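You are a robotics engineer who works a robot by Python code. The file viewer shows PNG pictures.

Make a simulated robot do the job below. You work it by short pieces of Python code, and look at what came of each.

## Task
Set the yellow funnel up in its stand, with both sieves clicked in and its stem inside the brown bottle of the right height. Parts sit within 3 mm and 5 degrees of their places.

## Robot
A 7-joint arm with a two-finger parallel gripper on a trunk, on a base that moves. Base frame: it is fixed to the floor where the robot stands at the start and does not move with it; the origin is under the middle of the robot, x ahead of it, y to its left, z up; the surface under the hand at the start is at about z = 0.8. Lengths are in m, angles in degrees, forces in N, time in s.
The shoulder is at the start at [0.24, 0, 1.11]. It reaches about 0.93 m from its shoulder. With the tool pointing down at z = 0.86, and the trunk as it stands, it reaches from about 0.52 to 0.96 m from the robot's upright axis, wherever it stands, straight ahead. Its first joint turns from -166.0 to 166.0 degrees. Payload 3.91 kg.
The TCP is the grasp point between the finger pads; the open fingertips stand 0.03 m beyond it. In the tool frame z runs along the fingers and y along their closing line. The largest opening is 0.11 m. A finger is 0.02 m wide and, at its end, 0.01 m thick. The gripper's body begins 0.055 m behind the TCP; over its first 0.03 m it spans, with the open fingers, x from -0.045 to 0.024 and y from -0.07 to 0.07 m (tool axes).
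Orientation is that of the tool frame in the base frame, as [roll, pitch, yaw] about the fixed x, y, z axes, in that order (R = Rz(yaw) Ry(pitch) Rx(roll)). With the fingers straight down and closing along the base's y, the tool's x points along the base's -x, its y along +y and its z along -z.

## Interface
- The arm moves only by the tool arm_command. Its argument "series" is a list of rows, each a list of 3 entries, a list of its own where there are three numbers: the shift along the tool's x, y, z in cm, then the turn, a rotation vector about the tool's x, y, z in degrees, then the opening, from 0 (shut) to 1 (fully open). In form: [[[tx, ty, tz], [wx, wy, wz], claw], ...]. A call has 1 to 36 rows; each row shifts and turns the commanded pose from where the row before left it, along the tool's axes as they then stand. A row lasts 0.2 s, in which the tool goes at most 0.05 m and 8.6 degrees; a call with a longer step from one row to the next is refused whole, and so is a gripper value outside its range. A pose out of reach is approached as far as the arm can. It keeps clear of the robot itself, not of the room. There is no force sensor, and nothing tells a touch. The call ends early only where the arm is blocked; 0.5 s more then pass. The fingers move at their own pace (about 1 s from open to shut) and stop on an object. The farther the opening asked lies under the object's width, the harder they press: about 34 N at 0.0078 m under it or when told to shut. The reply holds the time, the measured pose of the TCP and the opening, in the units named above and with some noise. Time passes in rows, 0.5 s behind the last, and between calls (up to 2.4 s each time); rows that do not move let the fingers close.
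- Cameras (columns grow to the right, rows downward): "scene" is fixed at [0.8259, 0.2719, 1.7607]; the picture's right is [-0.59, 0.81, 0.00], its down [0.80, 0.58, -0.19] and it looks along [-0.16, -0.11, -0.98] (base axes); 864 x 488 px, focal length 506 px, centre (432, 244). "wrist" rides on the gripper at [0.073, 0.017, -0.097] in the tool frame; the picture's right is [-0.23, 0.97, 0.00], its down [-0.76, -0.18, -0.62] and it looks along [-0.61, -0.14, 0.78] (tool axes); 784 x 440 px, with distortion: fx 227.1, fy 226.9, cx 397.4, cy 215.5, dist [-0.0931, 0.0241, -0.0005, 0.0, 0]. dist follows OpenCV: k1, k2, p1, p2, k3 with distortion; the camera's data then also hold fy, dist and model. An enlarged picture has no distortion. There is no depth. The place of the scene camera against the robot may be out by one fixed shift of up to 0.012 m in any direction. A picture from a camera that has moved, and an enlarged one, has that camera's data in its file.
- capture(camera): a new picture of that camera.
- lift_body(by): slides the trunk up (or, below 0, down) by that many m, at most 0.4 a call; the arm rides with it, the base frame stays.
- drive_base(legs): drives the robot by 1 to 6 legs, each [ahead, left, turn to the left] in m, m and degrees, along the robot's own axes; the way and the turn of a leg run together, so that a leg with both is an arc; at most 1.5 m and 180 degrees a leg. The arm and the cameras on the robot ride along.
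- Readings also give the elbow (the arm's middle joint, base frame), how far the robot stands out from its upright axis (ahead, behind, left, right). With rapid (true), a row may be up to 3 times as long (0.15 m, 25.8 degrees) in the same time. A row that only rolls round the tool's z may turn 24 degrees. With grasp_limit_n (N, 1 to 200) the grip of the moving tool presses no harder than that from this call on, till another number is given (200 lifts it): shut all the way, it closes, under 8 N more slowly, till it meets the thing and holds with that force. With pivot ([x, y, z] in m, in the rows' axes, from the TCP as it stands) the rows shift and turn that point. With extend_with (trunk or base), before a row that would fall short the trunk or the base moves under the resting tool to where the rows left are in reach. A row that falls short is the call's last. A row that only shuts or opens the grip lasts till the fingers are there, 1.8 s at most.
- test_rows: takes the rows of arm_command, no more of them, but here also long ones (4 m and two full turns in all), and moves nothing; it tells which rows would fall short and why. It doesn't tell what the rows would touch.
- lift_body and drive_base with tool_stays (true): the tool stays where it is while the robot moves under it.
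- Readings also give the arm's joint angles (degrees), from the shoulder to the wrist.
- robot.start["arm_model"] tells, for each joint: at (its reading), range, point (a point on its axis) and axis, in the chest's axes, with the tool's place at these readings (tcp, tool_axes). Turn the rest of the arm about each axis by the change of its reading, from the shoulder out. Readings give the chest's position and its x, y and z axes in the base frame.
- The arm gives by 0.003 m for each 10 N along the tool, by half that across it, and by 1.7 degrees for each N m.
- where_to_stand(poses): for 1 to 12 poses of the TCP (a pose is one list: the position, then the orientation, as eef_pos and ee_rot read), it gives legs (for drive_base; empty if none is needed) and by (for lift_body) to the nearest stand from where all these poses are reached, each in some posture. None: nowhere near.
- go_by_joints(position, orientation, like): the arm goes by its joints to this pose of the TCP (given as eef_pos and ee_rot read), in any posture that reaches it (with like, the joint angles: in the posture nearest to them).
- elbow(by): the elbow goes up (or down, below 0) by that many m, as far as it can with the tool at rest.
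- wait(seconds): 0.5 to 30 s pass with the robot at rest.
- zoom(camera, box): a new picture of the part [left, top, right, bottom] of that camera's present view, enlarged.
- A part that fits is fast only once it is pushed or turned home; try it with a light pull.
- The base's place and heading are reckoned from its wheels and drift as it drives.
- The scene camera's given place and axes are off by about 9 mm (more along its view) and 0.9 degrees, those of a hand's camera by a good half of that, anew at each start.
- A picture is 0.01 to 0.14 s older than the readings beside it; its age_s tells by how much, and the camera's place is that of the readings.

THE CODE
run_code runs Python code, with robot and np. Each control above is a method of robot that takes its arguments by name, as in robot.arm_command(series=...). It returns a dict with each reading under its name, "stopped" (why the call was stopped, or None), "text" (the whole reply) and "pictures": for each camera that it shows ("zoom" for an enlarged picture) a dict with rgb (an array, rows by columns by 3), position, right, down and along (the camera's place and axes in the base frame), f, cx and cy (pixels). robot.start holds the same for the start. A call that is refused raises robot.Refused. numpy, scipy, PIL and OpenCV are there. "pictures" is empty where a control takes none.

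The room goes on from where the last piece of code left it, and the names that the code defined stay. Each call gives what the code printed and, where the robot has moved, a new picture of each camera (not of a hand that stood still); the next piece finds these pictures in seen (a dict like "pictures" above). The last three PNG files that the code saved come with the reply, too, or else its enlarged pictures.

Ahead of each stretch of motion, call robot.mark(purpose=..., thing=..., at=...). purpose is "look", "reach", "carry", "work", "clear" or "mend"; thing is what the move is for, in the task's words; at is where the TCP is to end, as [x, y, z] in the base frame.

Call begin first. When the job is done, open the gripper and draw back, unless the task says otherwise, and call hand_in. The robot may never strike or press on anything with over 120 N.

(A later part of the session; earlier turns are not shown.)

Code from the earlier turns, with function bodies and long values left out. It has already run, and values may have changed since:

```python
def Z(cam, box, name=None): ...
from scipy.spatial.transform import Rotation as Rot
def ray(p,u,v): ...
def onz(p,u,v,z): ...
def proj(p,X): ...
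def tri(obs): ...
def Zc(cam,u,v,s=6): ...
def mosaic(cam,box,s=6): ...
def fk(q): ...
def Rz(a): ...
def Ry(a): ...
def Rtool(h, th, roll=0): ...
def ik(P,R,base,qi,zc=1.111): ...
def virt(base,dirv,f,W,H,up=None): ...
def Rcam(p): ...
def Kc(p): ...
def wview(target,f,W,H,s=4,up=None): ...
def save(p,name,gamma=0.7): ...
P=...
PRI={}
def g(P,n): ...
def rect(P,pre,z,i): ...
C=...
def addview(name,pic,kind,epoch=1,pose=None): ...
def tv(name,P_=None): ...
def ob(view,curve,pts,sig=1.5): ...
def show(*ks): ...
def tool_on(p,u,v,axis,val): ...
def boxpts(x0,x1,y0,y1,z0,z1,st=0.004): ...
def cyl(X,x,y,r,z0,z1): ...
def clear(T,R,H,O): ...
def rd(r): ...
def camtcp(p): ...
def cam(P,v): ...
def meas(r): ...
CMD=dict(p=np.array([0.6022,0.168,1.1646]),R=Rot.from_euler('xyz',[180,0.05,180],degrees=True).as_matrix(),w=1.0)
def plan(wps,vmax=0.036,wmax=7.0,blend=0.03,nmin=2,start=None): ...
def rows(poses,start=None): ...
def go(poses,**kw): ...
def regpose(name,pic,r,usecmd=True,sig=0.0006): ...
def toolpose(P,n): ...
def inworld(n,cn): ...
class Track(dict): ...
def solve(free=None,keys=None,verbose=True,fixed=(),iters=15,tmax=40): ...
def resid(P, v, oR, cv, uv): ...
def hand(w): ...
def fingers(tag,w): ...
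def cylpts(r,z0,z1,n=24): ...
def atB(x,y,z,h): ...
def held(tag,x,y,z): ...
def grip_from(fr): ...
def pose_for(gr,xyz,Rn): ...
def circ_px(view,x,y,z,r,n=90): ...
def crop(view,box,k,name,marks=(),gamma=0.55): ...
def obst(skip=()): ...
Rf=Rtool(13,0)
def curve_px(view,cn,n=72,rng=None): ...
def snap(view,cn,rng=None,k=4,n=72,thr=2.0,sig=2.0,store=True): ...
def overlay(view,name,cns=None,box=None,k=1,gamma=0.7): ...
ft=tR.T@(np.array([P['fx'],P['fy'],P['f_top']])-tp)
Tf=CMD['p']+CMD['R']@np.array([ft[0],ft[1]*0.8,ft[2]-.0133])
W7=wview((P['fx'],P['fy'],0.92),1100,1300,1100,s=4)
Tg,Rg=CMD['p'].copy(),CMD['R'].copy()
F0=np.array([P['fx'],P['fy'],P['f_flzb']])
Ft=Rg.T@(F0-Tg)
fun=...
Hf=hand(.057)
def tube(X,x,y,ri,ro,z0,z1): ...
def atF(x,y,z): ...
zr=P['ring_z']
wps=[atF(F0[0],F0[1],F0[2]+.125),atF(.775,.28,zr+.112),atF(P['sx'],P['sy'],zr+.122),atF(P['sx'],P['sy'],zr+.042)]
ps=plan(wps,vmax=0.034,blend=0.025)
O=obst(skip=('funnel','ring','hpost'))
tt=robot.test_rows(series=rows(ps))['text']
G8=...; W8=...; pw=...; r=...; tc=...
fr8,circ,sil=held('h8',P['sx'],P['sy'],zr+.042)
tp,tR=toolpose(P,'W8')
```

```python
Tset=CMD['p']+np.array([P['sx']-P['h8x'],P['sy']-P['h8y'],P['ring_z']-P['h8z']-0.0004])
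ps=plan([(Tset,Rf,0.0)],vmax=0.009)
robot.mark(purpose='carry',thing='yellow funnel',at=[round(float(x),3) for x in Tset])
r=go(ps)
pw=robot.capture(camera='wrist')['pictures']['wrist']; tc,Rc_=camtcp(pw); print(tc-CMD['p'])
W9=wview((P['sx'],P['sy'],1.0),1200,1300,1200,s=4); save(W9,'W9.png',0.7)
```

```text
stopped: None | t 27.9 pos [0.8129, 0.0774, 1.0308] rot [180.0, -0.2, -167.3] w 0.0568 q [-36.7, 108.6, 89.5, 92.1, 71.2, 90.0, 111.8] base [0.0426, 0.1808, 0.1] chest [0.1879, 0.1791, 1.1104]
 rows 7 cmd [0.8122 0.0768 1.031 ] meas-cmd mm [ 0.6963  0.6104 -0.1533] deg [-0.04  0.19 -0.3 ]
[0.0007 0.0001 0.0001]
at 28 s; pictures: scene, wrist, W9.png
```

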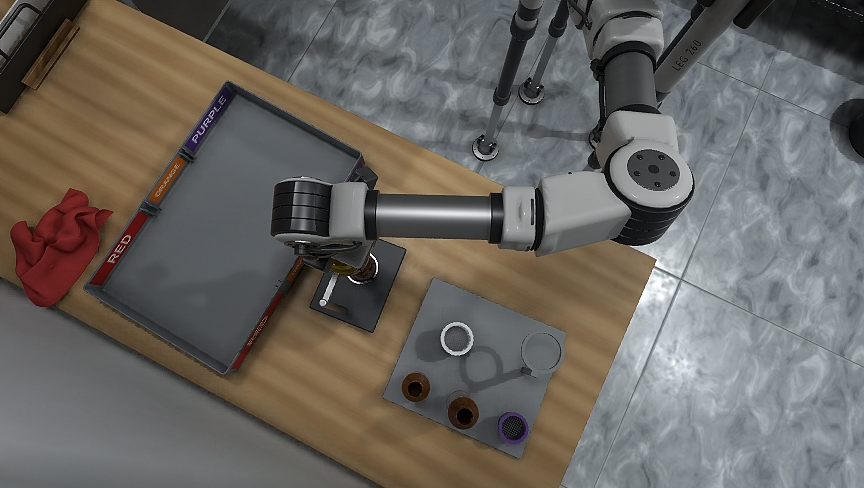

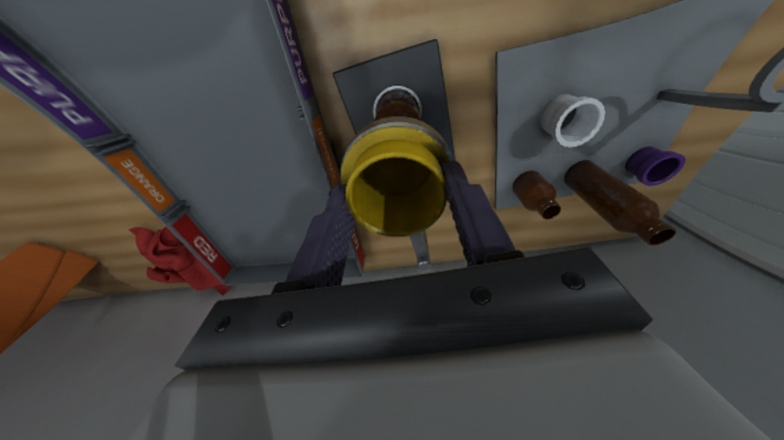

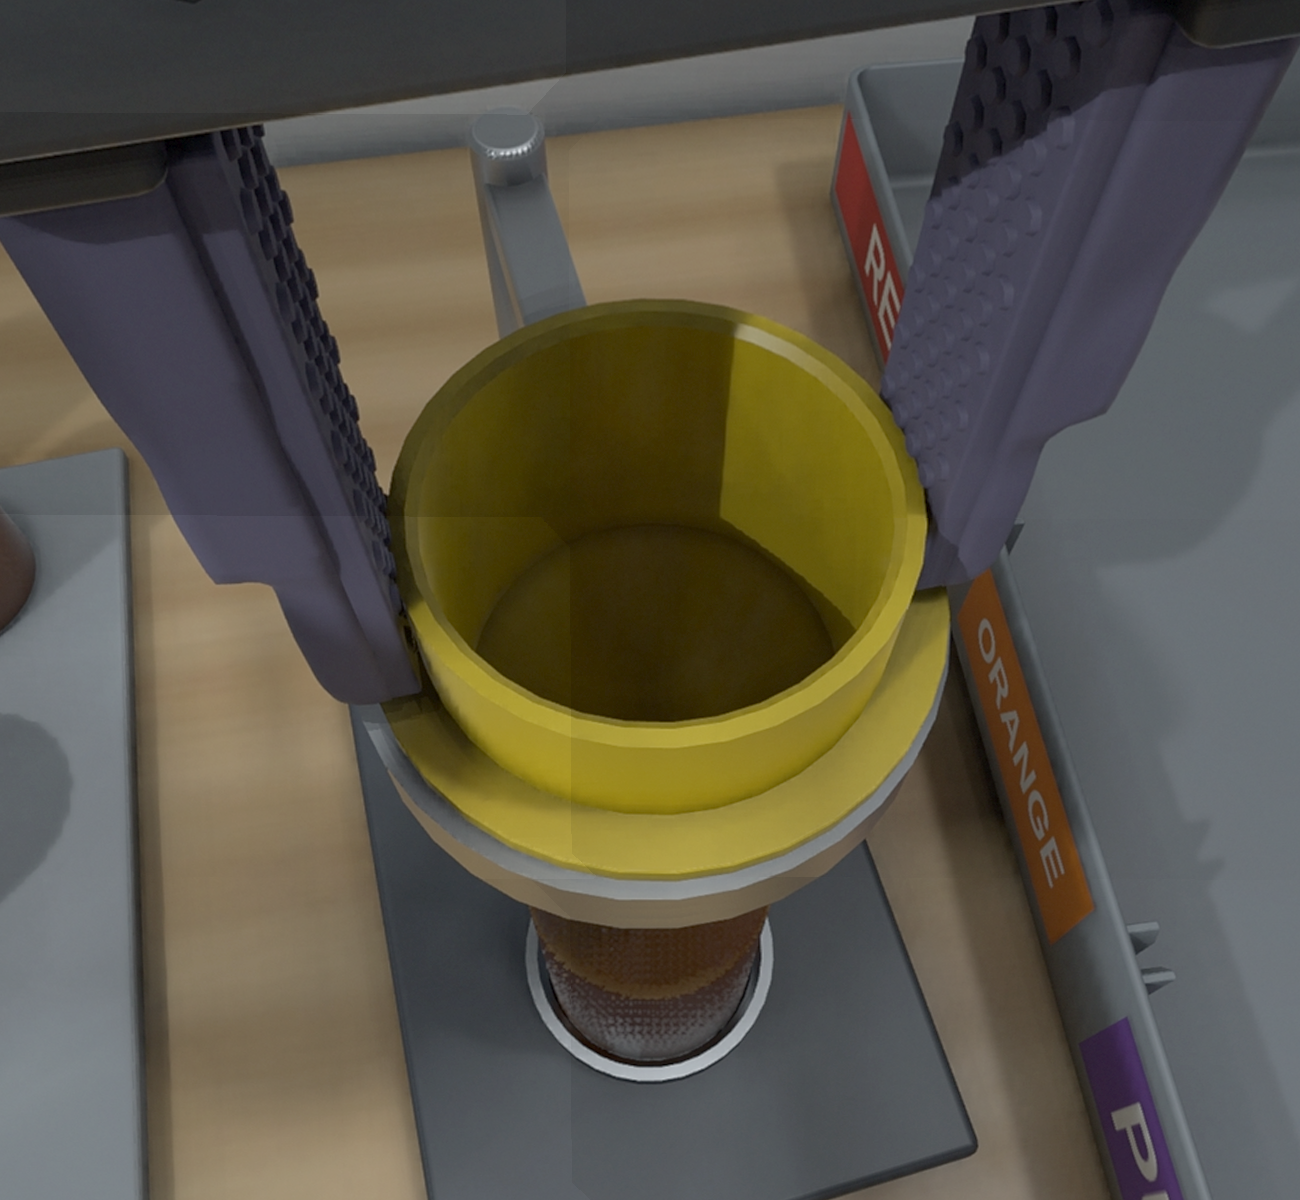

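```python
regpose('W9',W9,r); addview('W9a',W9,'wrist',1,'W9')
fr9,circ,sil=held('h9',P['sx'],P['sy'],zr)
circ('o',lambda P:P['f_top']-P['f_flzb'],'f_ro'); circ('fl',lambda P:P['f_flz']-P['f_flzb'],'f_flr'); circ('colb',lambda P:P['f_flz']-P['f_flzb'],'f_ro')
PRI['h9a']=(0,.005); PRI['h9b']=(0,.005)
ob('W9a','h9_o',[(387,520),(657,298),(927,520),(655,747)],2); ob('W9a','h9_colb',[(655,812)],2)
for c,pts in {'ring_o':[(655,899),(480,846),(850,832)],'ring_ob':[(655,928)],'seat_o':[(526,962),(650,1080),(773,962)],'base0':[(979,1149)],'mat3':[(124,448)]}.items(): ob('W9a',c,pts,2.5)
solve(verbose=False)
snap('W9a','h9_o',[(-60,60),(125,235)],k=3); snap('W9a','h9_colb',[(-45,45)],k=3); snap('W9a','ring_o',[(-55,50)],k=3); snap('W9a','seat_o',[(-80,80)],k=3)
solve(); show('h9x','h9y','h9z','h9a','h9b','sx','sy','ring_z')
if abs(P['h9z']-P['ring_z'])<0.002:
    p0=CMD['p'].copy()
    robot.mark(purpose='clear',thing='yellow funnel',at=[round(float(x),3) for x in p0+[0,0,.04]])
    r=go([(p0,Rf,0.68)])
    Rw=Rtool(13,0); Tw=np.array([P['wx'],P['wy'],P['w_fb']+.002+.030])
    ps=plan([(p0+[0,0,.05],Rf,0.68),(np.array([P['wx'],.20,1.06]),Rw,0.68),(Tw+[0,-.005,.10],Rw,0.68),(Tw+[0,0,.035],Rw,0.68)],blend=0.025)
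    def obst2(skip=(),top=1.018):
        O=obst(skip=('funnel',)+tuple(skip)); O['holder']=[(P['fx'],P['fy'],.036,P['h_zb'],P['f_flzb'])]; O['fun']=[(P['sx'],P['sy'],.029,.97,top)]; return O
    O=obst2()
    cs=[clear(p,R,hand(w*.11),O) for p,R,w in ps]; print([(round(float(c[0])*1000),c[1][1]) for c in cs])
    tt=robot.test_rows(series=rows(ps))['text']; print(tt)
    if 'every row' in tt and min(c[0] for c in cs)>0.003:
        robot.mark(purpose='reach',thing='white fine sieve',at=[round(float(x),3) for x in Tw])
        r=go(ps)
        W10=wview((P['wx'],P['wy'],0.85),1400,1300,1100,s=4); save(W10,'W10.png',0.8)
        G10=mosaic('scene',[275,190,419,334]); save(G10,'G10.png',0.7)
```

```text
cost 98.8 n 1110 iters 2 time 2.0
worst(px): [(('W0a', 'mat1'), 5.1), (('W1a', 'b1_b'), 4.7), (('W0a', 'b2_b'), 4.2), (('W0a', 'b3_b'), 3.8), (('FR0', 'bdedge'), 3.4), (('FL0', 'tipLf0'), 3.2), (('W6a', 'b3_b'), 3.8), (('S0', 'base2'), 2.8), (('S0', 'mat1'), 2.7), (('FR0', 'scrR2'), 2.4)]
h9x=0.8120(0.4), h9y=0.0766(0.4), h9z=0.9961(0.8), h9a=-0.0000(4.5), h9b=-0.0013(4.0), sx=0.8115(0.4), sy=0.0774(0.4), ring_z=0.9959(0.5)
stopped: None | t 28.9 pos [0.8139, 0.0767, 1.0299] rot [180.0, -0.2, -167.3] w 0.0746 q [-36.7, 108.5, 89.5, 92.1, 71.3, 89.9, 111.7] base [0.0426, 0.1808, 0.1] chest [0.1872, 0.1795, 1.1105]
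 rows 1 cmd [0.8122 0.0768 1.031 ] meas-cmd mm [ 1.6963 -0.0896 -1.0533] deg [-0.04  0.19 -0.3 ]
[(8, 'fun'), (16, 'fun'), (27, 'fun'), (23, 'fun'), (18, 'fun'), (35, 'fun'), (55, 'ring'), (76, 'ring'), (92, 'b3'), (72, 'holder'), (57, 'holder'), (32, 'w'), (26, 'w')]
every row is in reach
stopped: None | t 31.9 pos [0.8132, 0.2976, 0.9105] rot [180.0, -0.3, -167.3] w 0.0746 q [-59.5, 97.8, 96.6, 94.6, 82.5, 83.0, 133.1] base [0.0426, 0.1808, 0.1] chest [0.1873, 0.1795, 1.111]
 rows 13 cmd [0.8134 0.2971 0.9121] meas-cmd mm [-0.2369  0.4642 -1.6309] deg [-0.07  0.29 -0.3 ]
at 32 s; pictures: scene, wrist, W10.png, G10.png
```

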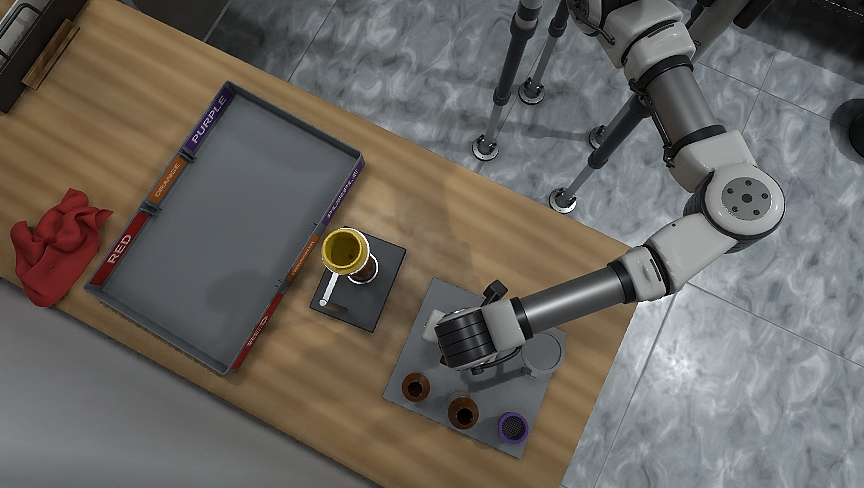

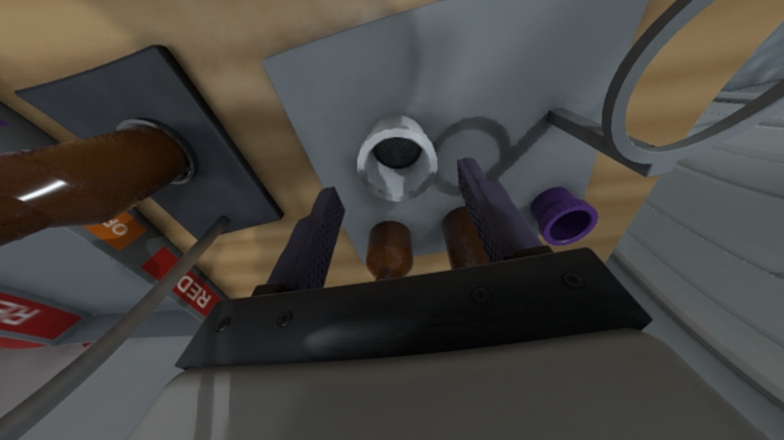

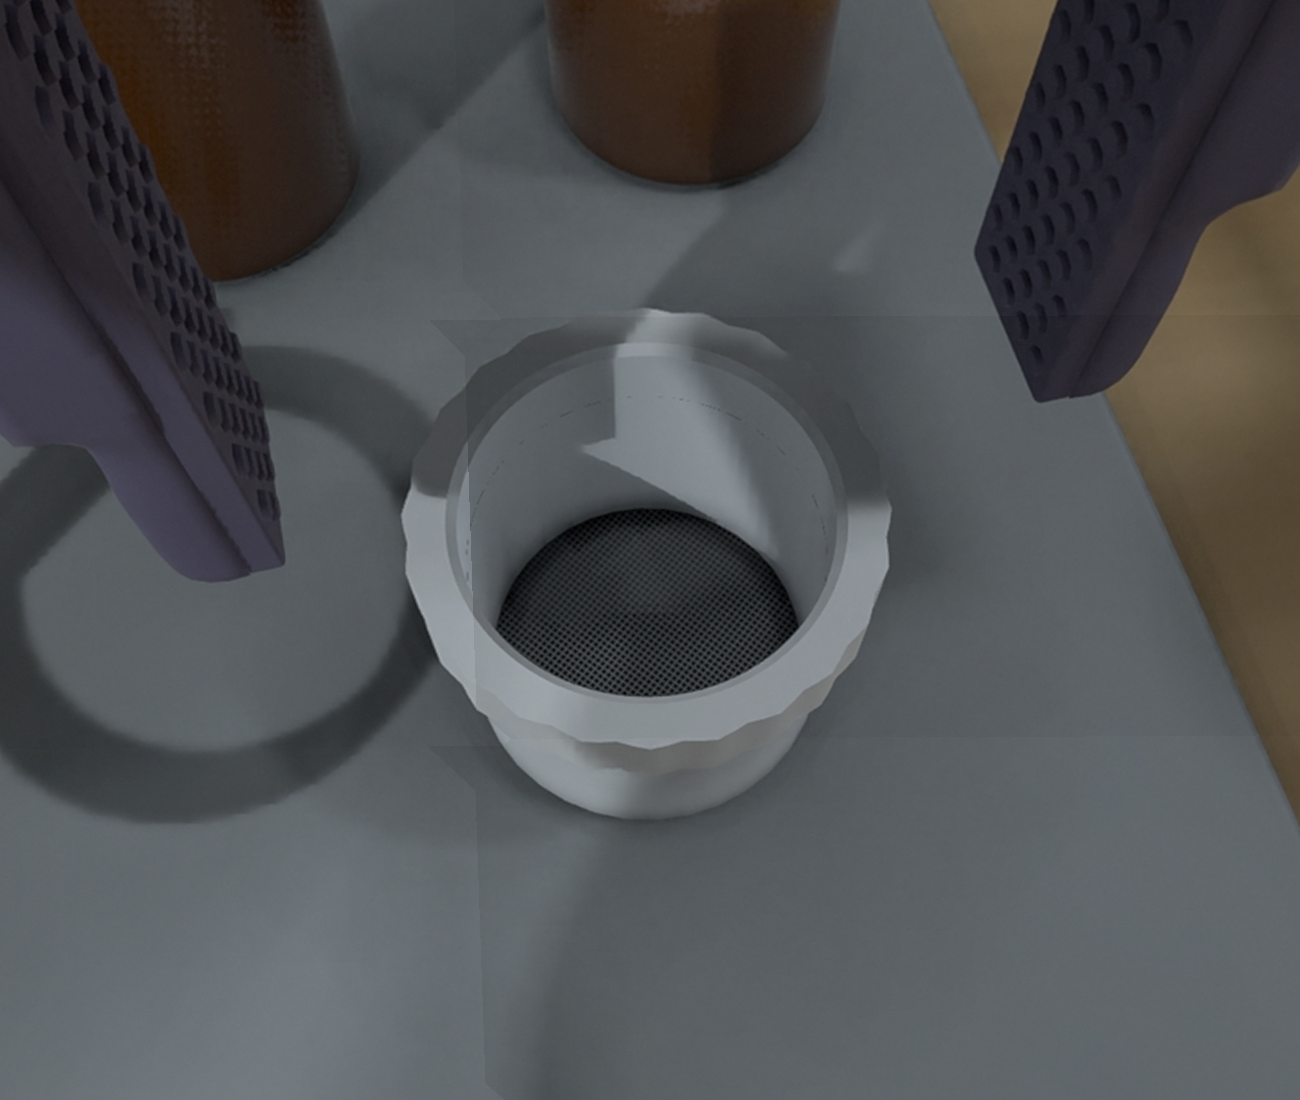

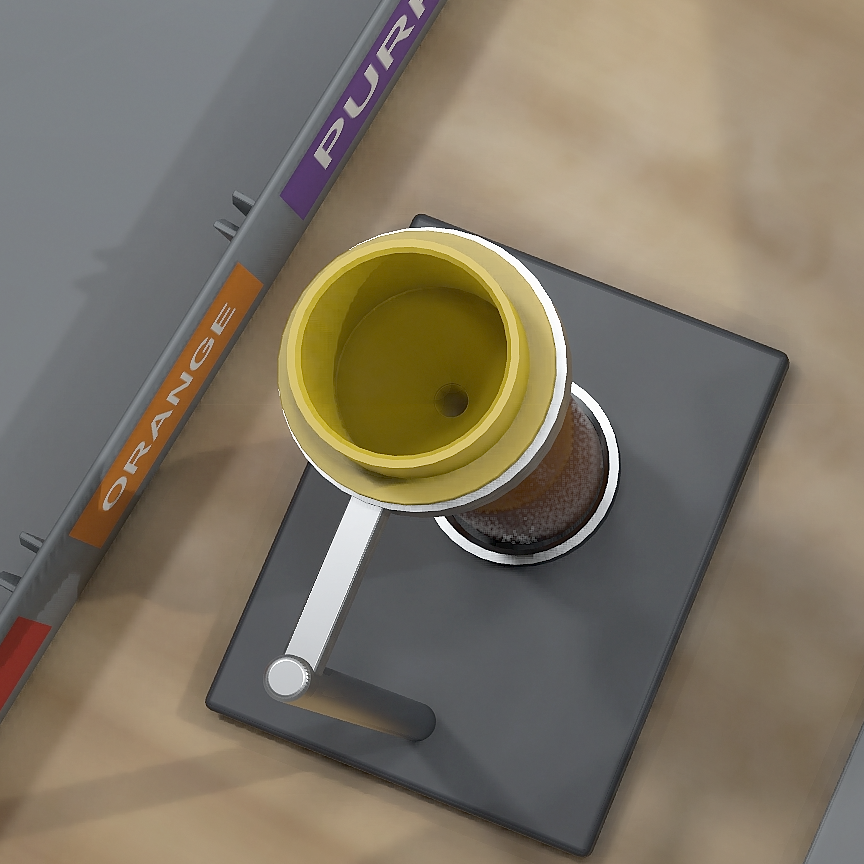

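```python
regpose('W10',W10,r); addview('W10a',W10,'wrist',1,'W10'); addview('F10',W10,'tool'); addview('G10',G10,'scene')
P.update(gx=.812,gy=.0766,f_ri=.0268,f_rb=.0258,w_rb=.0226)
ftop=lambda P:P['ring_z']+P['f_top']-P['f_flzb']
C['g_o']=('c','gx','gy',ftop,'f_ro'); C['g_i']=('c','gx','gy',ftop,'f_ri'); C['g_bore']=('c','gx','gy',lambda P:ftop(P)-.0012,'f_rb'); C['g_fl']=('c','gx','gy',lambda P:P['ring_z']+P['f_flz']-P['f_flzb'],'f_flr'); C['g_colb']=('c','gx','gy',lambda P:P['ring_z']+P['f_flz']-P['f_flzb'],'f_ro')
C['f_i']=('c','fx','fy','f_top','f_ri'); C['f_bore']=('c','fx','fy',lambda P:P['f_top']-.0012,'f_rb'); C['w_bore']=('c','wx','wy',lambda P:P['w_top']-.0012,'w_rb')
ob('W6a','f_i',[(444,550),(652,372),(862,550),(652,745)],2); ob('W6a','f_bore',[(652,386),(455,550),(852,550)],2)
ob('G10','g_o',[(287,353),(403,238),(519,353),(403,468)],1.5)
for c,pts in {'w_o':[(404,520),(889,520),(650,746),(650,310)],'w_i':[(445,520),(848,520),(647,341),(647,703)],'w_bore':[(457,520),(836,520),(647,356)],'w_f':[(640,771)],'w_b':[(648,820)],'b1_body':[(548,50),(830,60)],'b3_body':[(348,110)]}.items(): ob('W10a',c,pts,2.5)
P['wd10']=.0746; PRI['wd10']=(.0746,.001); fingers('10','wd10')
for c,pts in {'tipLn10':[(285,564)],'tipRn10':[(1038,403)],'tipRf10':[(974,252)]}.items(): ob('F10',c,pts,2)
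solve(verbose=False)
snap('G10','g_o',k=2); snap('W10a','w_i',k=3); snap('W10a','w_b',[(-50,50)],k=4); snap('W10a','w_o',k=5,n=120,sig=3)
solve(); show('gx','gy','sx','sy','f_ri','f_rb','f_ro','wx','wy','w_top','w_fb','w_ro','w_ri','w_rb','w_rs','p_rs','mat_z','pad_z','wd10')
tp,tR=toolpose(P,'W10'); wt=tR.T@(np.array([P['wx'],P['wy'],P['w_top']])-tp); print('tool-cmd',tp-CMD['p'],Rot.from_matrix(tR@CMD['R'].T).as_rotvec(degrees=True),'white top in tool',wt)
overlay('W10a','o1.png',gamma=.8)
```

```text
cost 104.0 n 1391 iters 2 time 3.1
worst(px): [(('W0a', 'mat1'), 5.1), (('W1a', 'b1_b'), 4.6), (('W0a', 'b2_b'), 4.1), (('W0a', 'b3_b'), 3.7), (('FL0', 'tipLf0'), 3.4), (('FR0', 'bdedge'), 3.4), (('W6a', 'b3_b'), 3.8), (('S0', 'base2'), 2.8), (('S0', 'mat1'), 2.7), (('FR0', 'scrR2'), 2.5)]
gx=0.8122(0.4), gy=0.0767(0.5), sx=0.8116(0.3), sy=0.0775(0.3), f_ri=0.0270(0.2), f_rb=0.0258(0.2), f_ro=0.0289(0.1), wx=0.8135(0.3), wy=0.2972(0.3), w_top=0.8558(0.5), w_fb=0.8453(0.7), w_ro=0.0288(0.1), w_ri=0.0239(0.1), w_rb=0.0226(0.2), w_rs=0.0254(0.2), p_rs=0.0221(0.3), mat_z=0.8100(0.6), pad_z=0.0293(0.4), wd10=0.0746(0.3)
tool-cmd [-0.     -0.0002 -0.001 ] [-0.0489  0.3246 -0.311 ] white top in tool [-0.0005  0.0002  0.0553]
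at 32 s; pictures: o1.png
```

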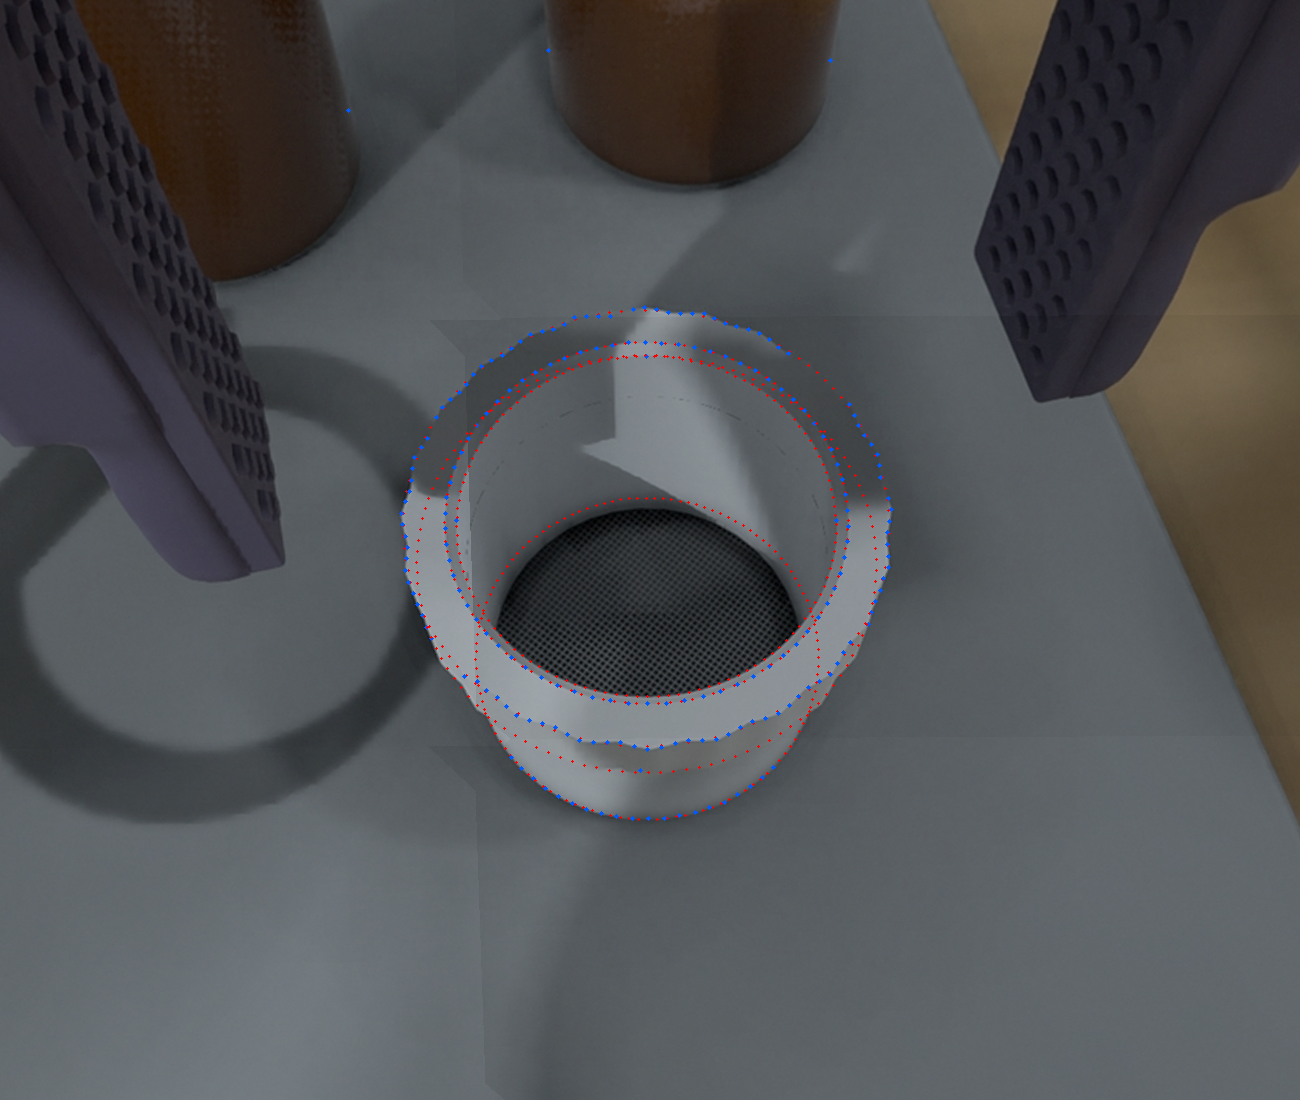

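```python
Tw=CMD['p']+tR@np.array([wt[0],wt[1],wt[2]-.0215])
ps=plan([(Tw,Rw,0.63)],vmax=0.016)
robot.mark(purpose='reach',thing='white fine sieve',at=[round(float(x),3) for x in Tw])
r=go(ps+[ps[-1],(Tw,Rw,0.0)])
W11=wview((P['wx'],P['wy'],0.85),1200,1300,1100,s=4); save(W11,'W11.png',0.8)
regpose('W11',W11,r); addview('W11a',W11,'wrist',1,'W11')
```

```text
stopped: None | t 34.4 pos [0.815, 0.2978, 0.8769] rot [180.0, -0.2, -167.3] w 0.0568 q [-59.2, 95.4, 99.2, 94.3, 85.1, 80.6, 133.0] base [0.0426, 0.1808, 0.1] chest [0.1873, 0.1795, 1.1109]
 rows 7 cmd [0.8137 0.2974 0.8783] meas-cmd mm [ 1.3452  0.3981 -1.4305] deg [-0.04  0.19 -0.3 ]
at 34 s; pictures: scene, wrist, W11.png
```

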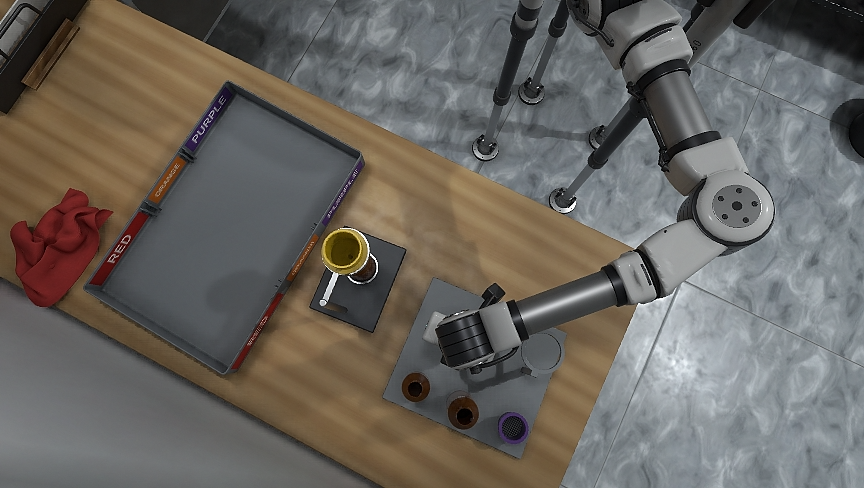

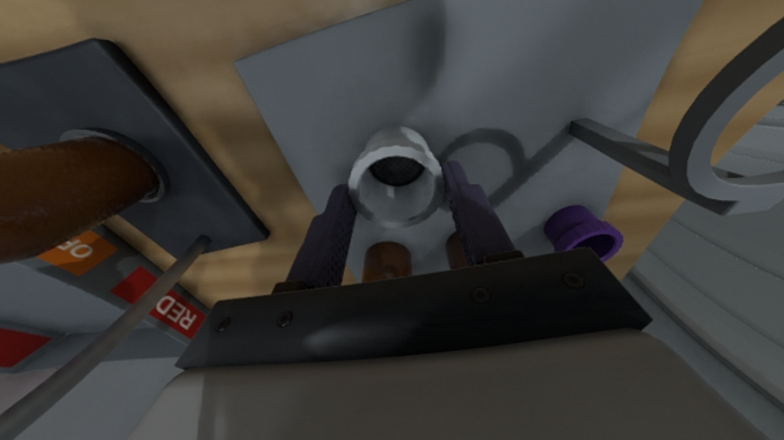

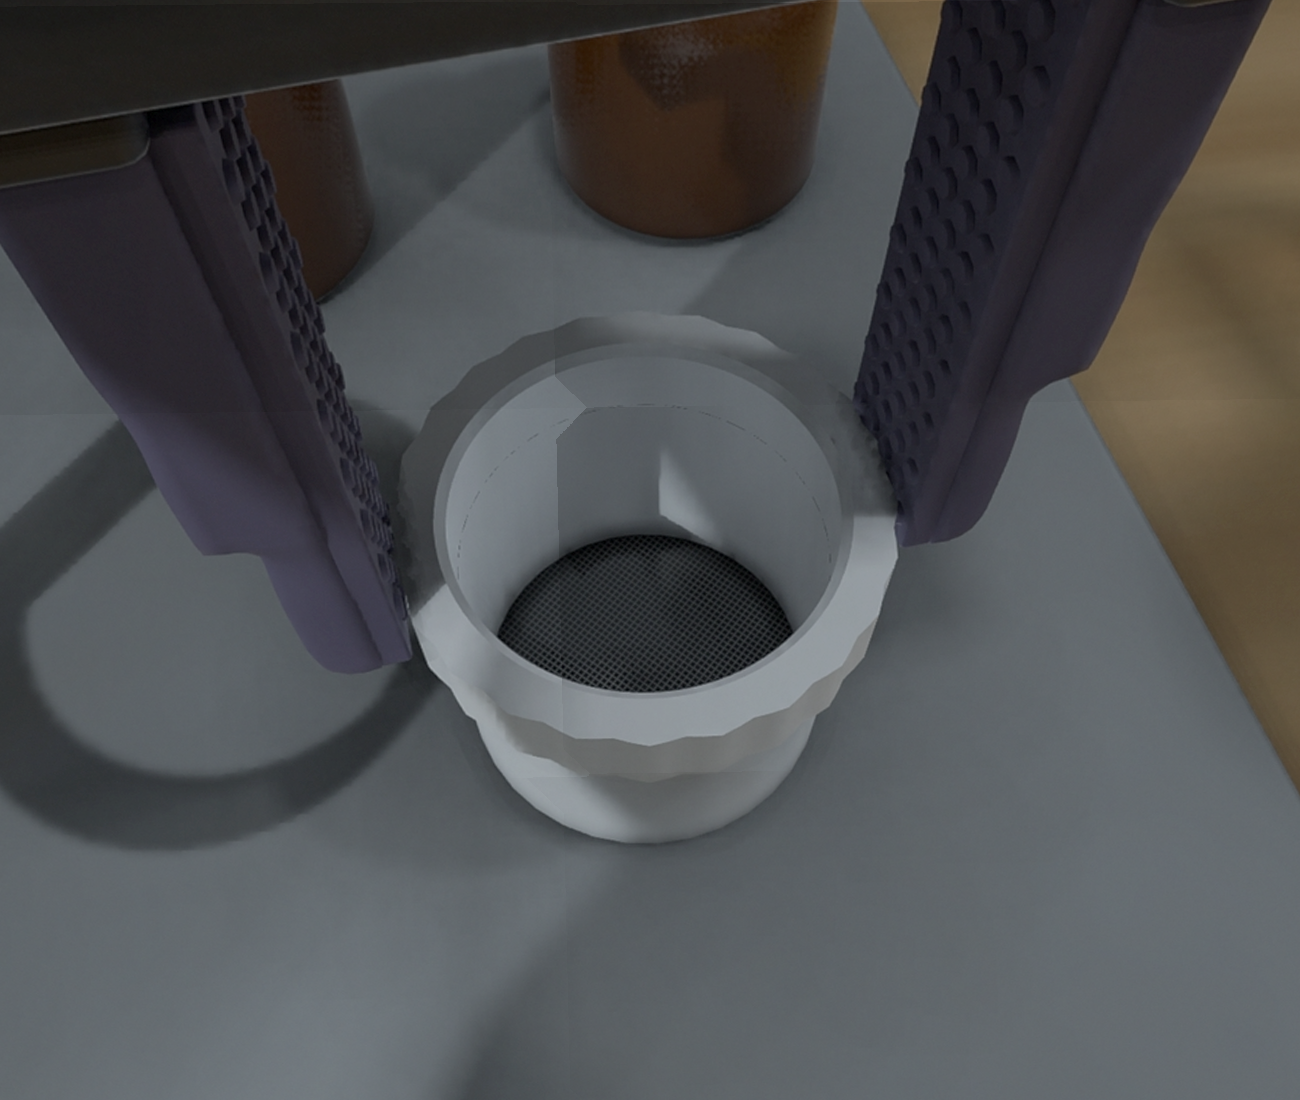

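```python
Tg,Rg=CMD['p'].copy(),CMD['R'].copy()
S0b=np.array([P['wx'],P['wy'],P['mat_z']]); St=Rg.T@(S0b-Tg)
Hs=hand(.057); Hs['sieve']=(np.vstack([cylpts(.0255,0,.035),cylpts(.029,.035,.046)])+S0b-Tg)@Rg
def atS(x,y,z): return np.array([x,y,z])-Rw@St,Rw,0.0
zt=ftop(P)
wps=[atS(S0b[0],S0b[1],S0b[2]+.06),atS(P['gx'],.175,zt+.03),atS(P['gx'],P['gy'],zt+.035),atS(P['gx'],P['gy'],zt+.011)]
ps=plan(wps,vmax=0.034,blend=0.025)
O=obst2(skip=('w',))
cs=[clear(p,R,Hs,O) for p,R,w in ps]; print([(round(float(c[0])*1000),c[1][1]) for c in cs])
tt=robot.test_rows(series=rows(ps))['text']; print(tt)
if 'every row' in tt and min(c[0] for c in cs[1:])>0.006:
    robot.mark(purpose='carry',thing='white fine sieve',at=[round(float(x),3) for x in atS(P['gx'],P['gy'],zt-.035)[0]])
    r=go(ps)
    W12=wview((P['sx'],P['sy'],1.045),1300,1300,1200,s=4); save(W12,'W12.png',0.8)
    G12=mosaic('scene',[275,190,419,334]); save(G12,'G12.png',0.7)
    regpose('W12',W12,r); addview('W12a',W12,'wrist',1,'W12'); addview('G12',G12,'scene')
```

```text
[(3, 'mat'), (31, 'mat'), (62, 'mat'), (74, 'b1'), (87, 'b1'), (80, 'ring'), (67, 'ring'), (60, 'fun'), (51, 'fun'), (37, 'fun'), (33, 'fun'), (31, 'fun'), (17, 'fun'), (11, 'fun')]
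every row is in reach
stopped: None | t 37.6 pos [0.8138, 0.0771, 1.0956] rot [180.0, -0.2, -167.3] w 0.0568 q [-35.8, 112.6, 84.9, 87.3, 67.4, 95.8, 113.6] base [0.0426, 0.1808, 0.1] chest [0.1873, 0.1795, 1.111]
 rows 14 cmd [0.8123 0.0769 1.097 ] meas-cmd mm [ 1.4819  0.1519 -1.3556] deg [-0.04  0.19 -0.3 ]
at 38 s; pictures: scene, wrist, W12.png, G12.png
```

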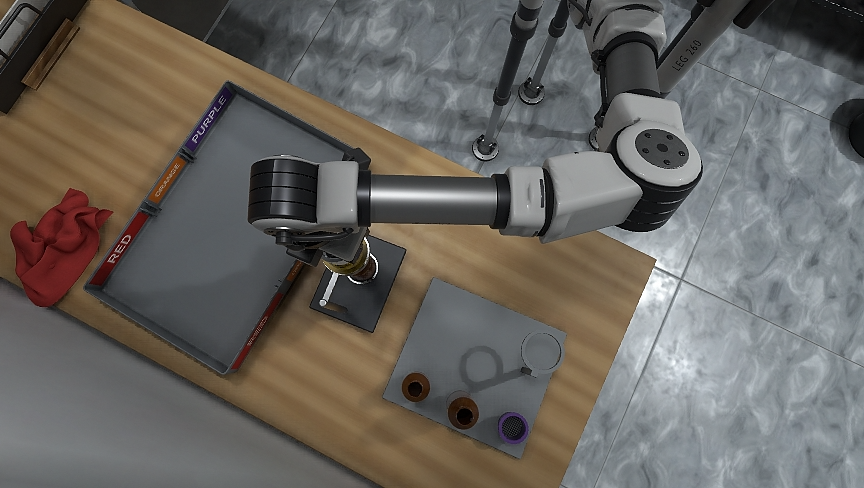

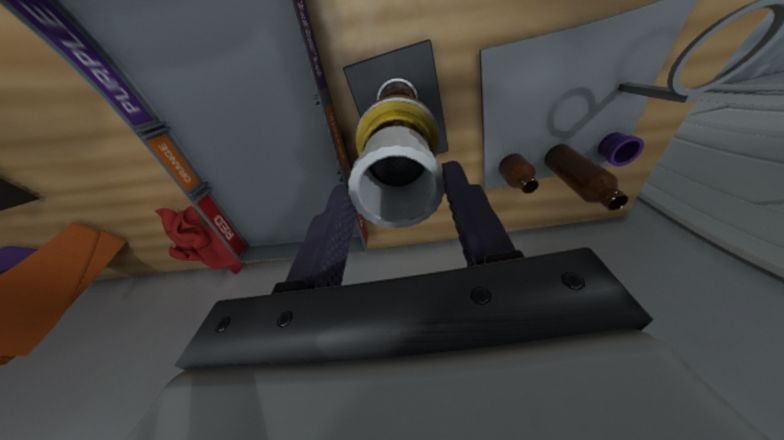

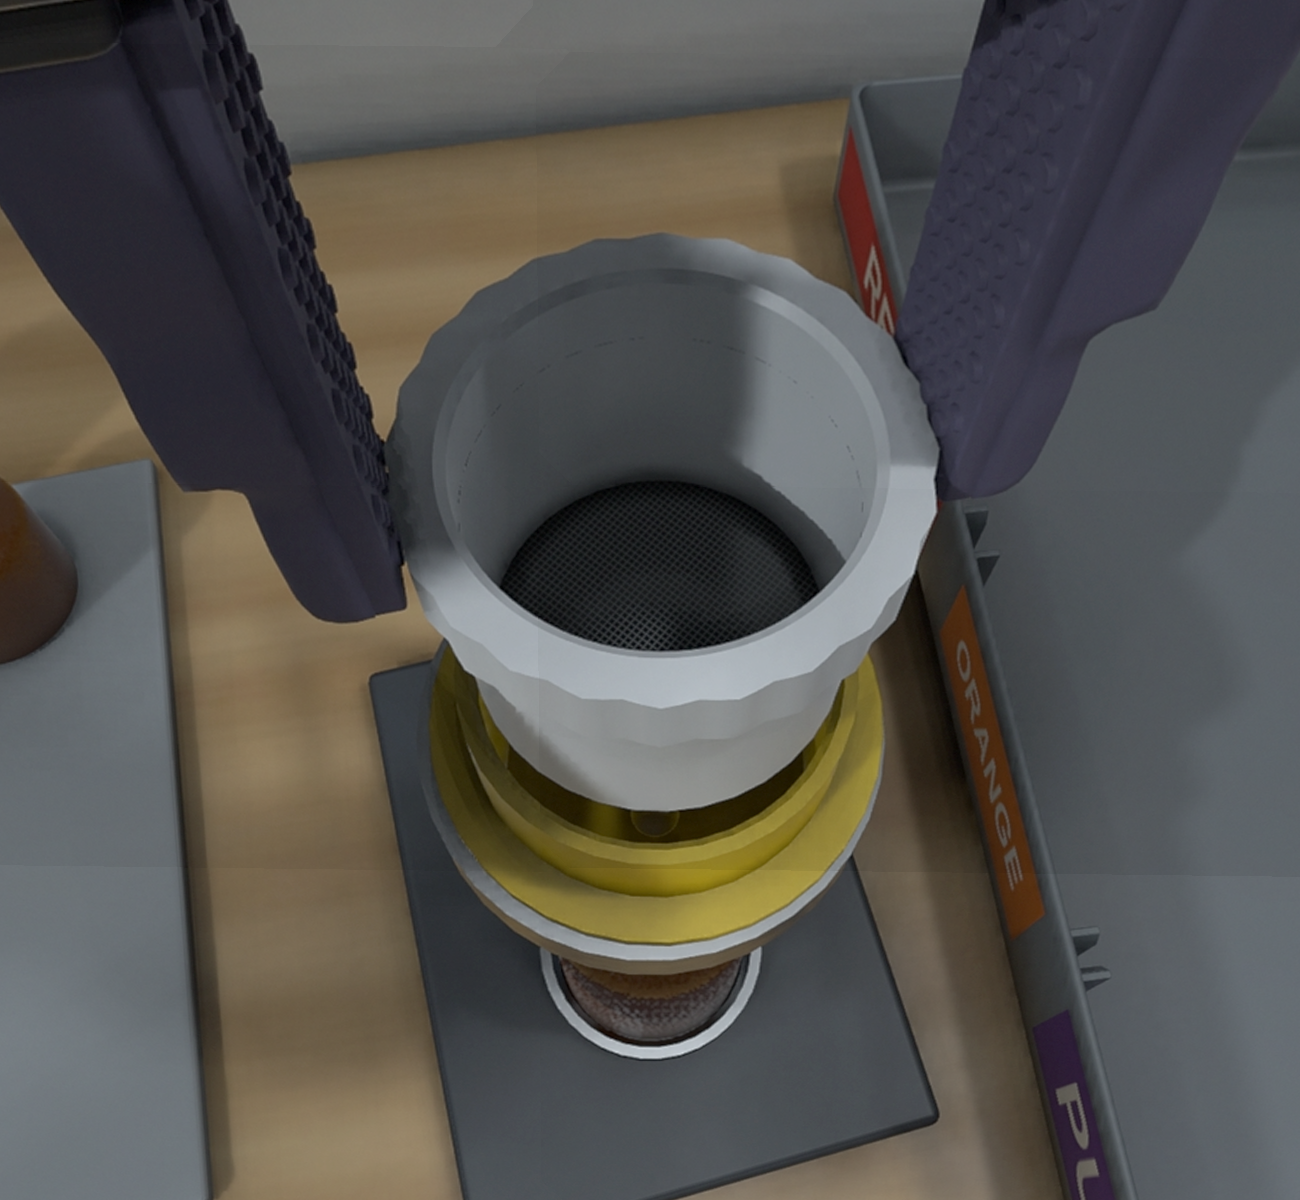

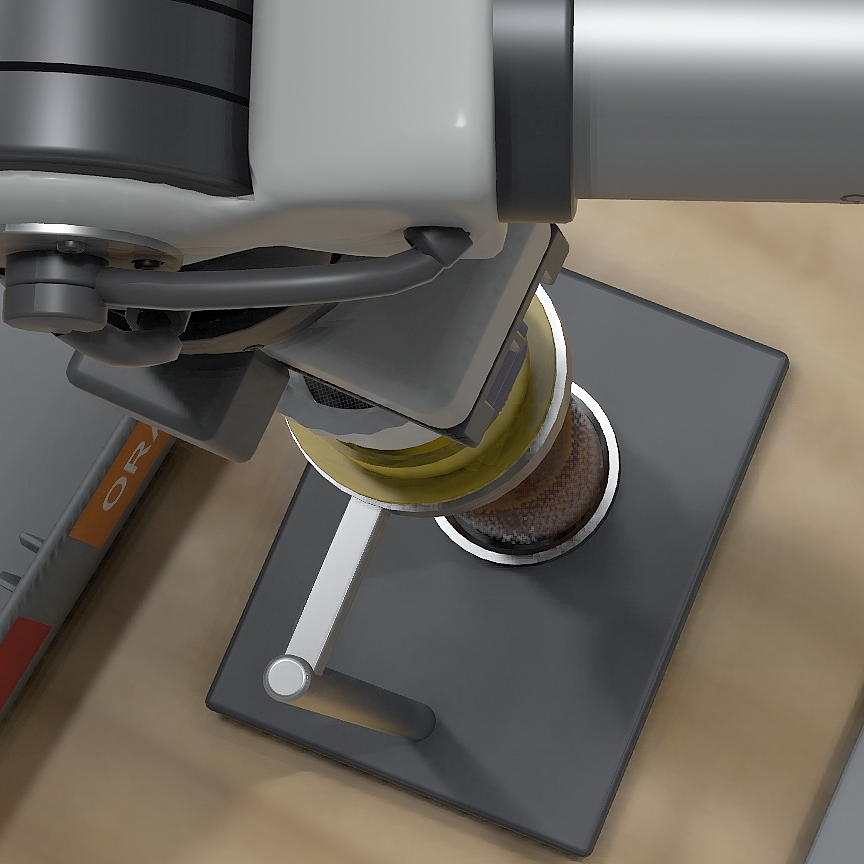

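```python
def heldsieve(tag,s,x,y,z):
    fr,circ,sil=held(tag,x,y,z)
    hgt=lambda P:P[s+'_top']-P['mat_z']
    circ('o',hgt,s+'_ro'); circ('i',hgt,s+'_ri'); circ('b',0.0,s+'_rs'); circ('f',lambda P:P[s+'_fb']-P['mat_z'],s+'_ro'); sil('sk',s+'_rs')
    PRI[tag+'a']=(0,.02); PRI[tag+'b']=(0,.02)
    return fr
fr12=heldsieve('h12','w',P['gx'],P['gy'],zt+.011)
ob('W12a','h12_i',[(432,465),(889,465),(660,267),(660,657)],2); ob('W12a','h12_b',[(660,811),(540,773),(780,771)],2)
for c,pts in {'g_o':[(657,864),(520,812),(795,808)],'g_colb':[(655,896)],'ring_o':[(652,959)],'ring_ob':[(652,975)],'seat_o':[(541,960),(650,1059),(761,960)],'base0':[(940,1117)],'base2':[(369,676)],'mat3':[(153,459)]}.items(): ob('W12a',c,pts,2.5)
solve(verbose=False)
snap('W12a','h12_i',k=3); snap('W12a','h12_b',[(-55,55)],k=3); snap('W12a','h12_o',[(-60,60),(120,240)],k=5,n=120,sig=3)
snap('W12a','g_o',[(-75,75)],k=3); snap('W12a','g_colb',[(-55,55)],k=3); snap('W12a','ring_o',[(-45,40)],k=3); snap('W12a','seat_o',[(-80,80)],k=3)
ob('G12','h12_b',[(380,449),(410,447),(345,441)],1.5)
solve(); show('h12x','h12y','h12z','h12a','h12b','gx','gy','ring_z'); print('funnel top',ftop(P))
tp,tR=toolpose(P,'W12'); print('tool-cmd',tp-CMD['p'],Rot.from_matrix(tR@CMD['R'].T).as_rotvec(degrees=True))
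c,Ro=fr12(P); print('sieve top in tool',tR.T@(c+Ro[:,2]*(P['w_top']-P['mat_z'])-tp))
overlay('W12a','o1.png',gamma=.8); overlay('G12','o2.png',cns=['h12_b','h12_o','g_o'],box=(260,330,560,530),k=4)
```

```text
cost 110.4 n 1670 iters 3 time 3.1
worst(px): [(('W0a', 'mat1'), 5.0), (('W1a', 'b1_b'), 4.6), (('W0a', 'b2_b'), 4.2), (('W0a', 'b3_b'), 3.6), (('FL0', 'tipLf0'), 3.4), (('FR0', 'bdedge'), 3.4), (('W6a', 'b3_b'), 3.7), (('S0', 'base2'), 2.8), (('S0', 'mat1'), 2.7), (('FR0', 'scrR2'), 2.5)]
h12x=0.8128(0.3), h12y=0.0765(0.4), h12z=1.0284(0.7), h12a=0.0001(4.5), h12b=0.0006(4.1), gx=0.8121(0.3), gy=0.0768(0.3), ring_z=0.9960(0.5)
funnel top 1.0177255504811962
tool-cmd [ 0.0011 -0.0003 -0.0005] [ 0.003   0.239  -0.2964]
sieve top in tool [0.0006 0.     0.0223]
at 38 s; pictures: o1.png, o2.png
```

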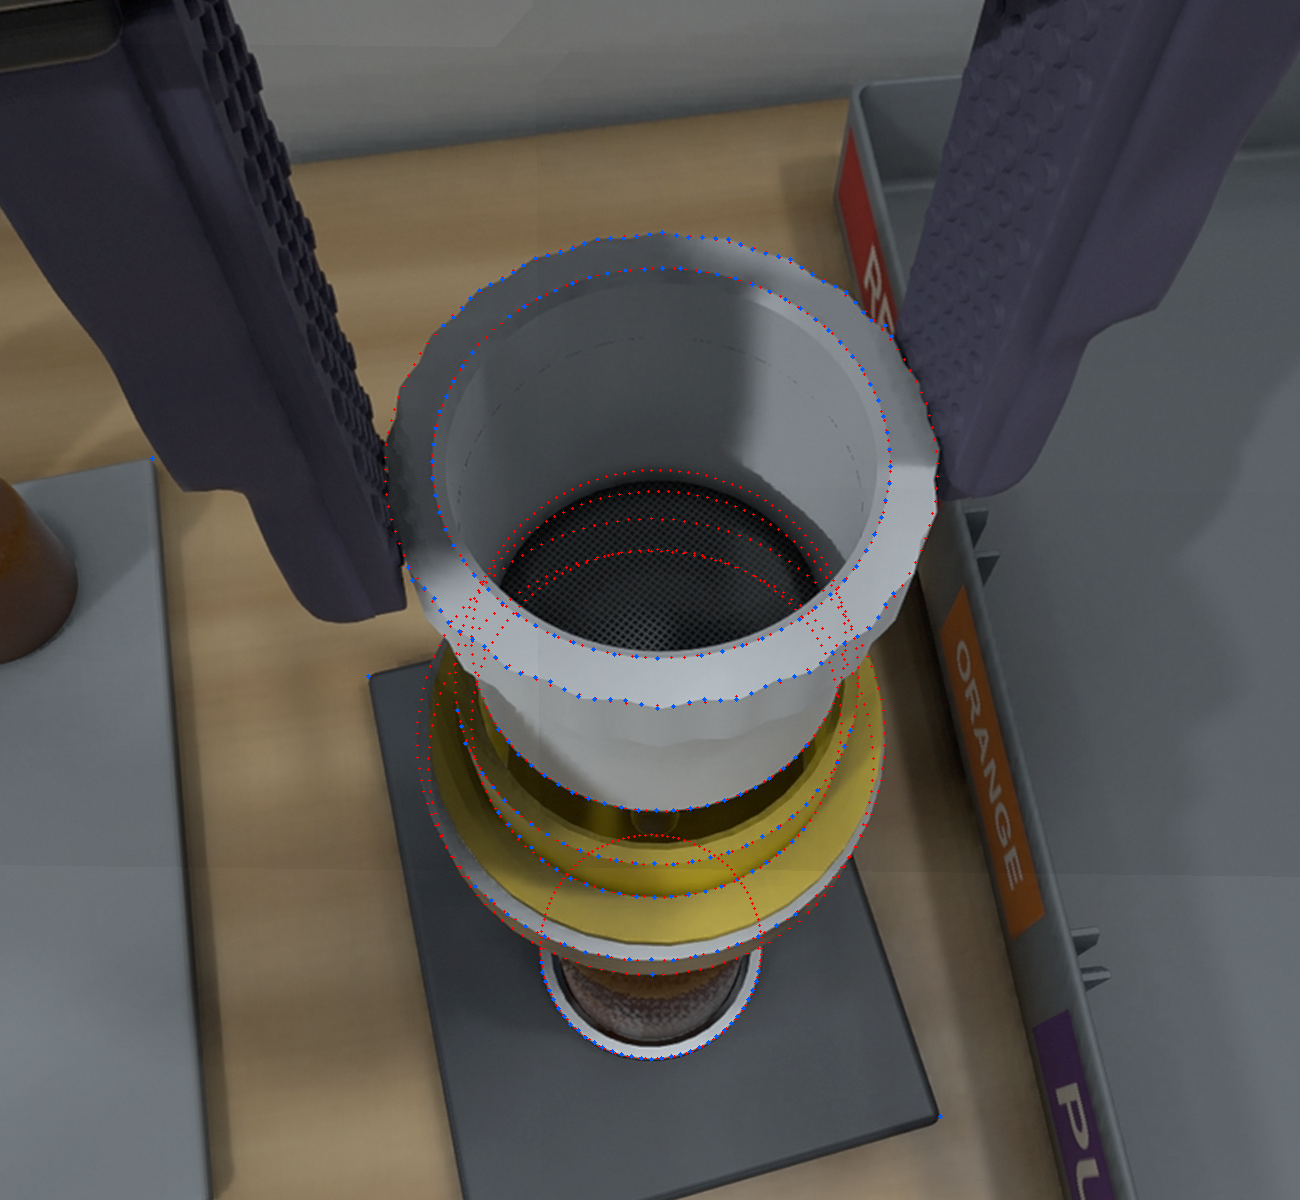

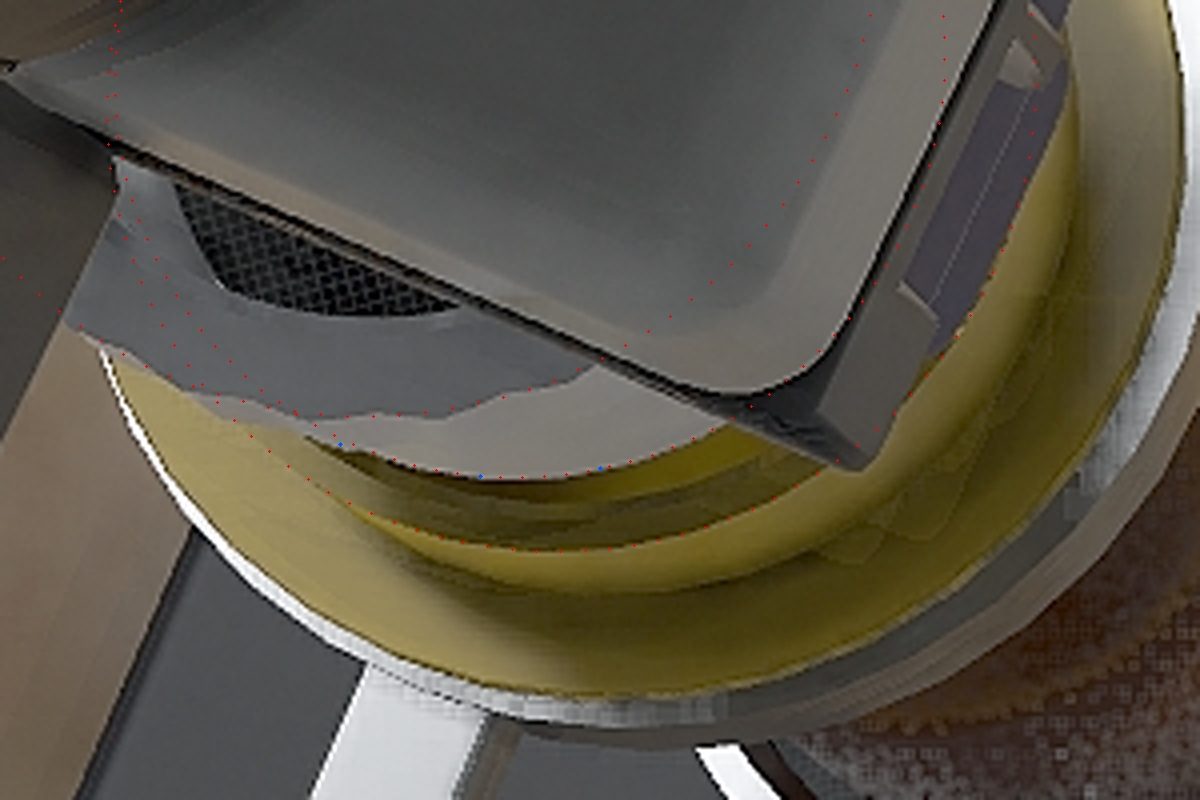

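```python
dxy=np.array([P['gx']-P['h12x']-.0001,P['gy']-P['h12y']+.0001,0])
skirt=P['w_fb']-P['mat_z']
Thome=CMD['p']+dxy+[0,0,ftop(P)-skirt-P['h12z']]
print(Thome,skirt)
p0=CMD['p'].copy()
robot.mark(purpose='carry',thing='white fine sieve',at=[round(float(x),3) for x in Thome])
ps=[(p0+dxy*a+[0,0,-d],Rw,0.0) for a,d in((.5,.002),(1,.006),(1,.010),(1,.014),(1,.019),(1,.023))]
r=go(ps)
dz=meas(r)[0][2]-CMD['p'][2]
if r['stopped'] is None and dz<0.002:
    ps=plan([(Thome,Rw,0.0)],vmax=0.007)
    r=go(ps)
W13=wview((P['sx'],P['sy'],1.02),1300,1300,1200,s=4); save(W13,'W13.png',0.8)
G13=mosaic('scene',[275,190,419,334]); save(G13,'G13.png',0.7)
```

```text
[0.8115 0.0773 1.051 ] 0.03527740043016492
stopped: None | t 39.2 pos [0.8126, 0.0777, 1.0725] rot [180.0, -0.2, -167.3] w 0.0568 q [-36.6, 112.0, 87.0, 89.5, 67.8, 93.1, 113.2] base [0.0426, 0.1808, 0.1] chest [0.1885, 0.1785, 1.1089]
 rows 6 cmd [0.8115 0.0773 1.074 ] meas-cmd mm [ 1.0841  0.4158 -1.4556] deg [-0.04  0.19 -0.3 ]
stopped: None | t 40.7 pos [0.8114, 0.077, 1.0512] rot [180.0, -0.2, -167.3] w 0.0568 q [-36.8, 110.4, 88.3, 91.1, 69.4, 91.3, 112.4] base [0.0426, 0.1808, 0.1] chest [0.1884, 0.1786, 1.109]
 rows 6 cmd [0.8115 0.0773 1.051 ] meas-cmd mm [-0.1159 -0.2842  0.1969] deg [-0.04  0.19 -0.3 ]
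at 41 s; pictures: scene, wrist, W13.png, G13.png
```

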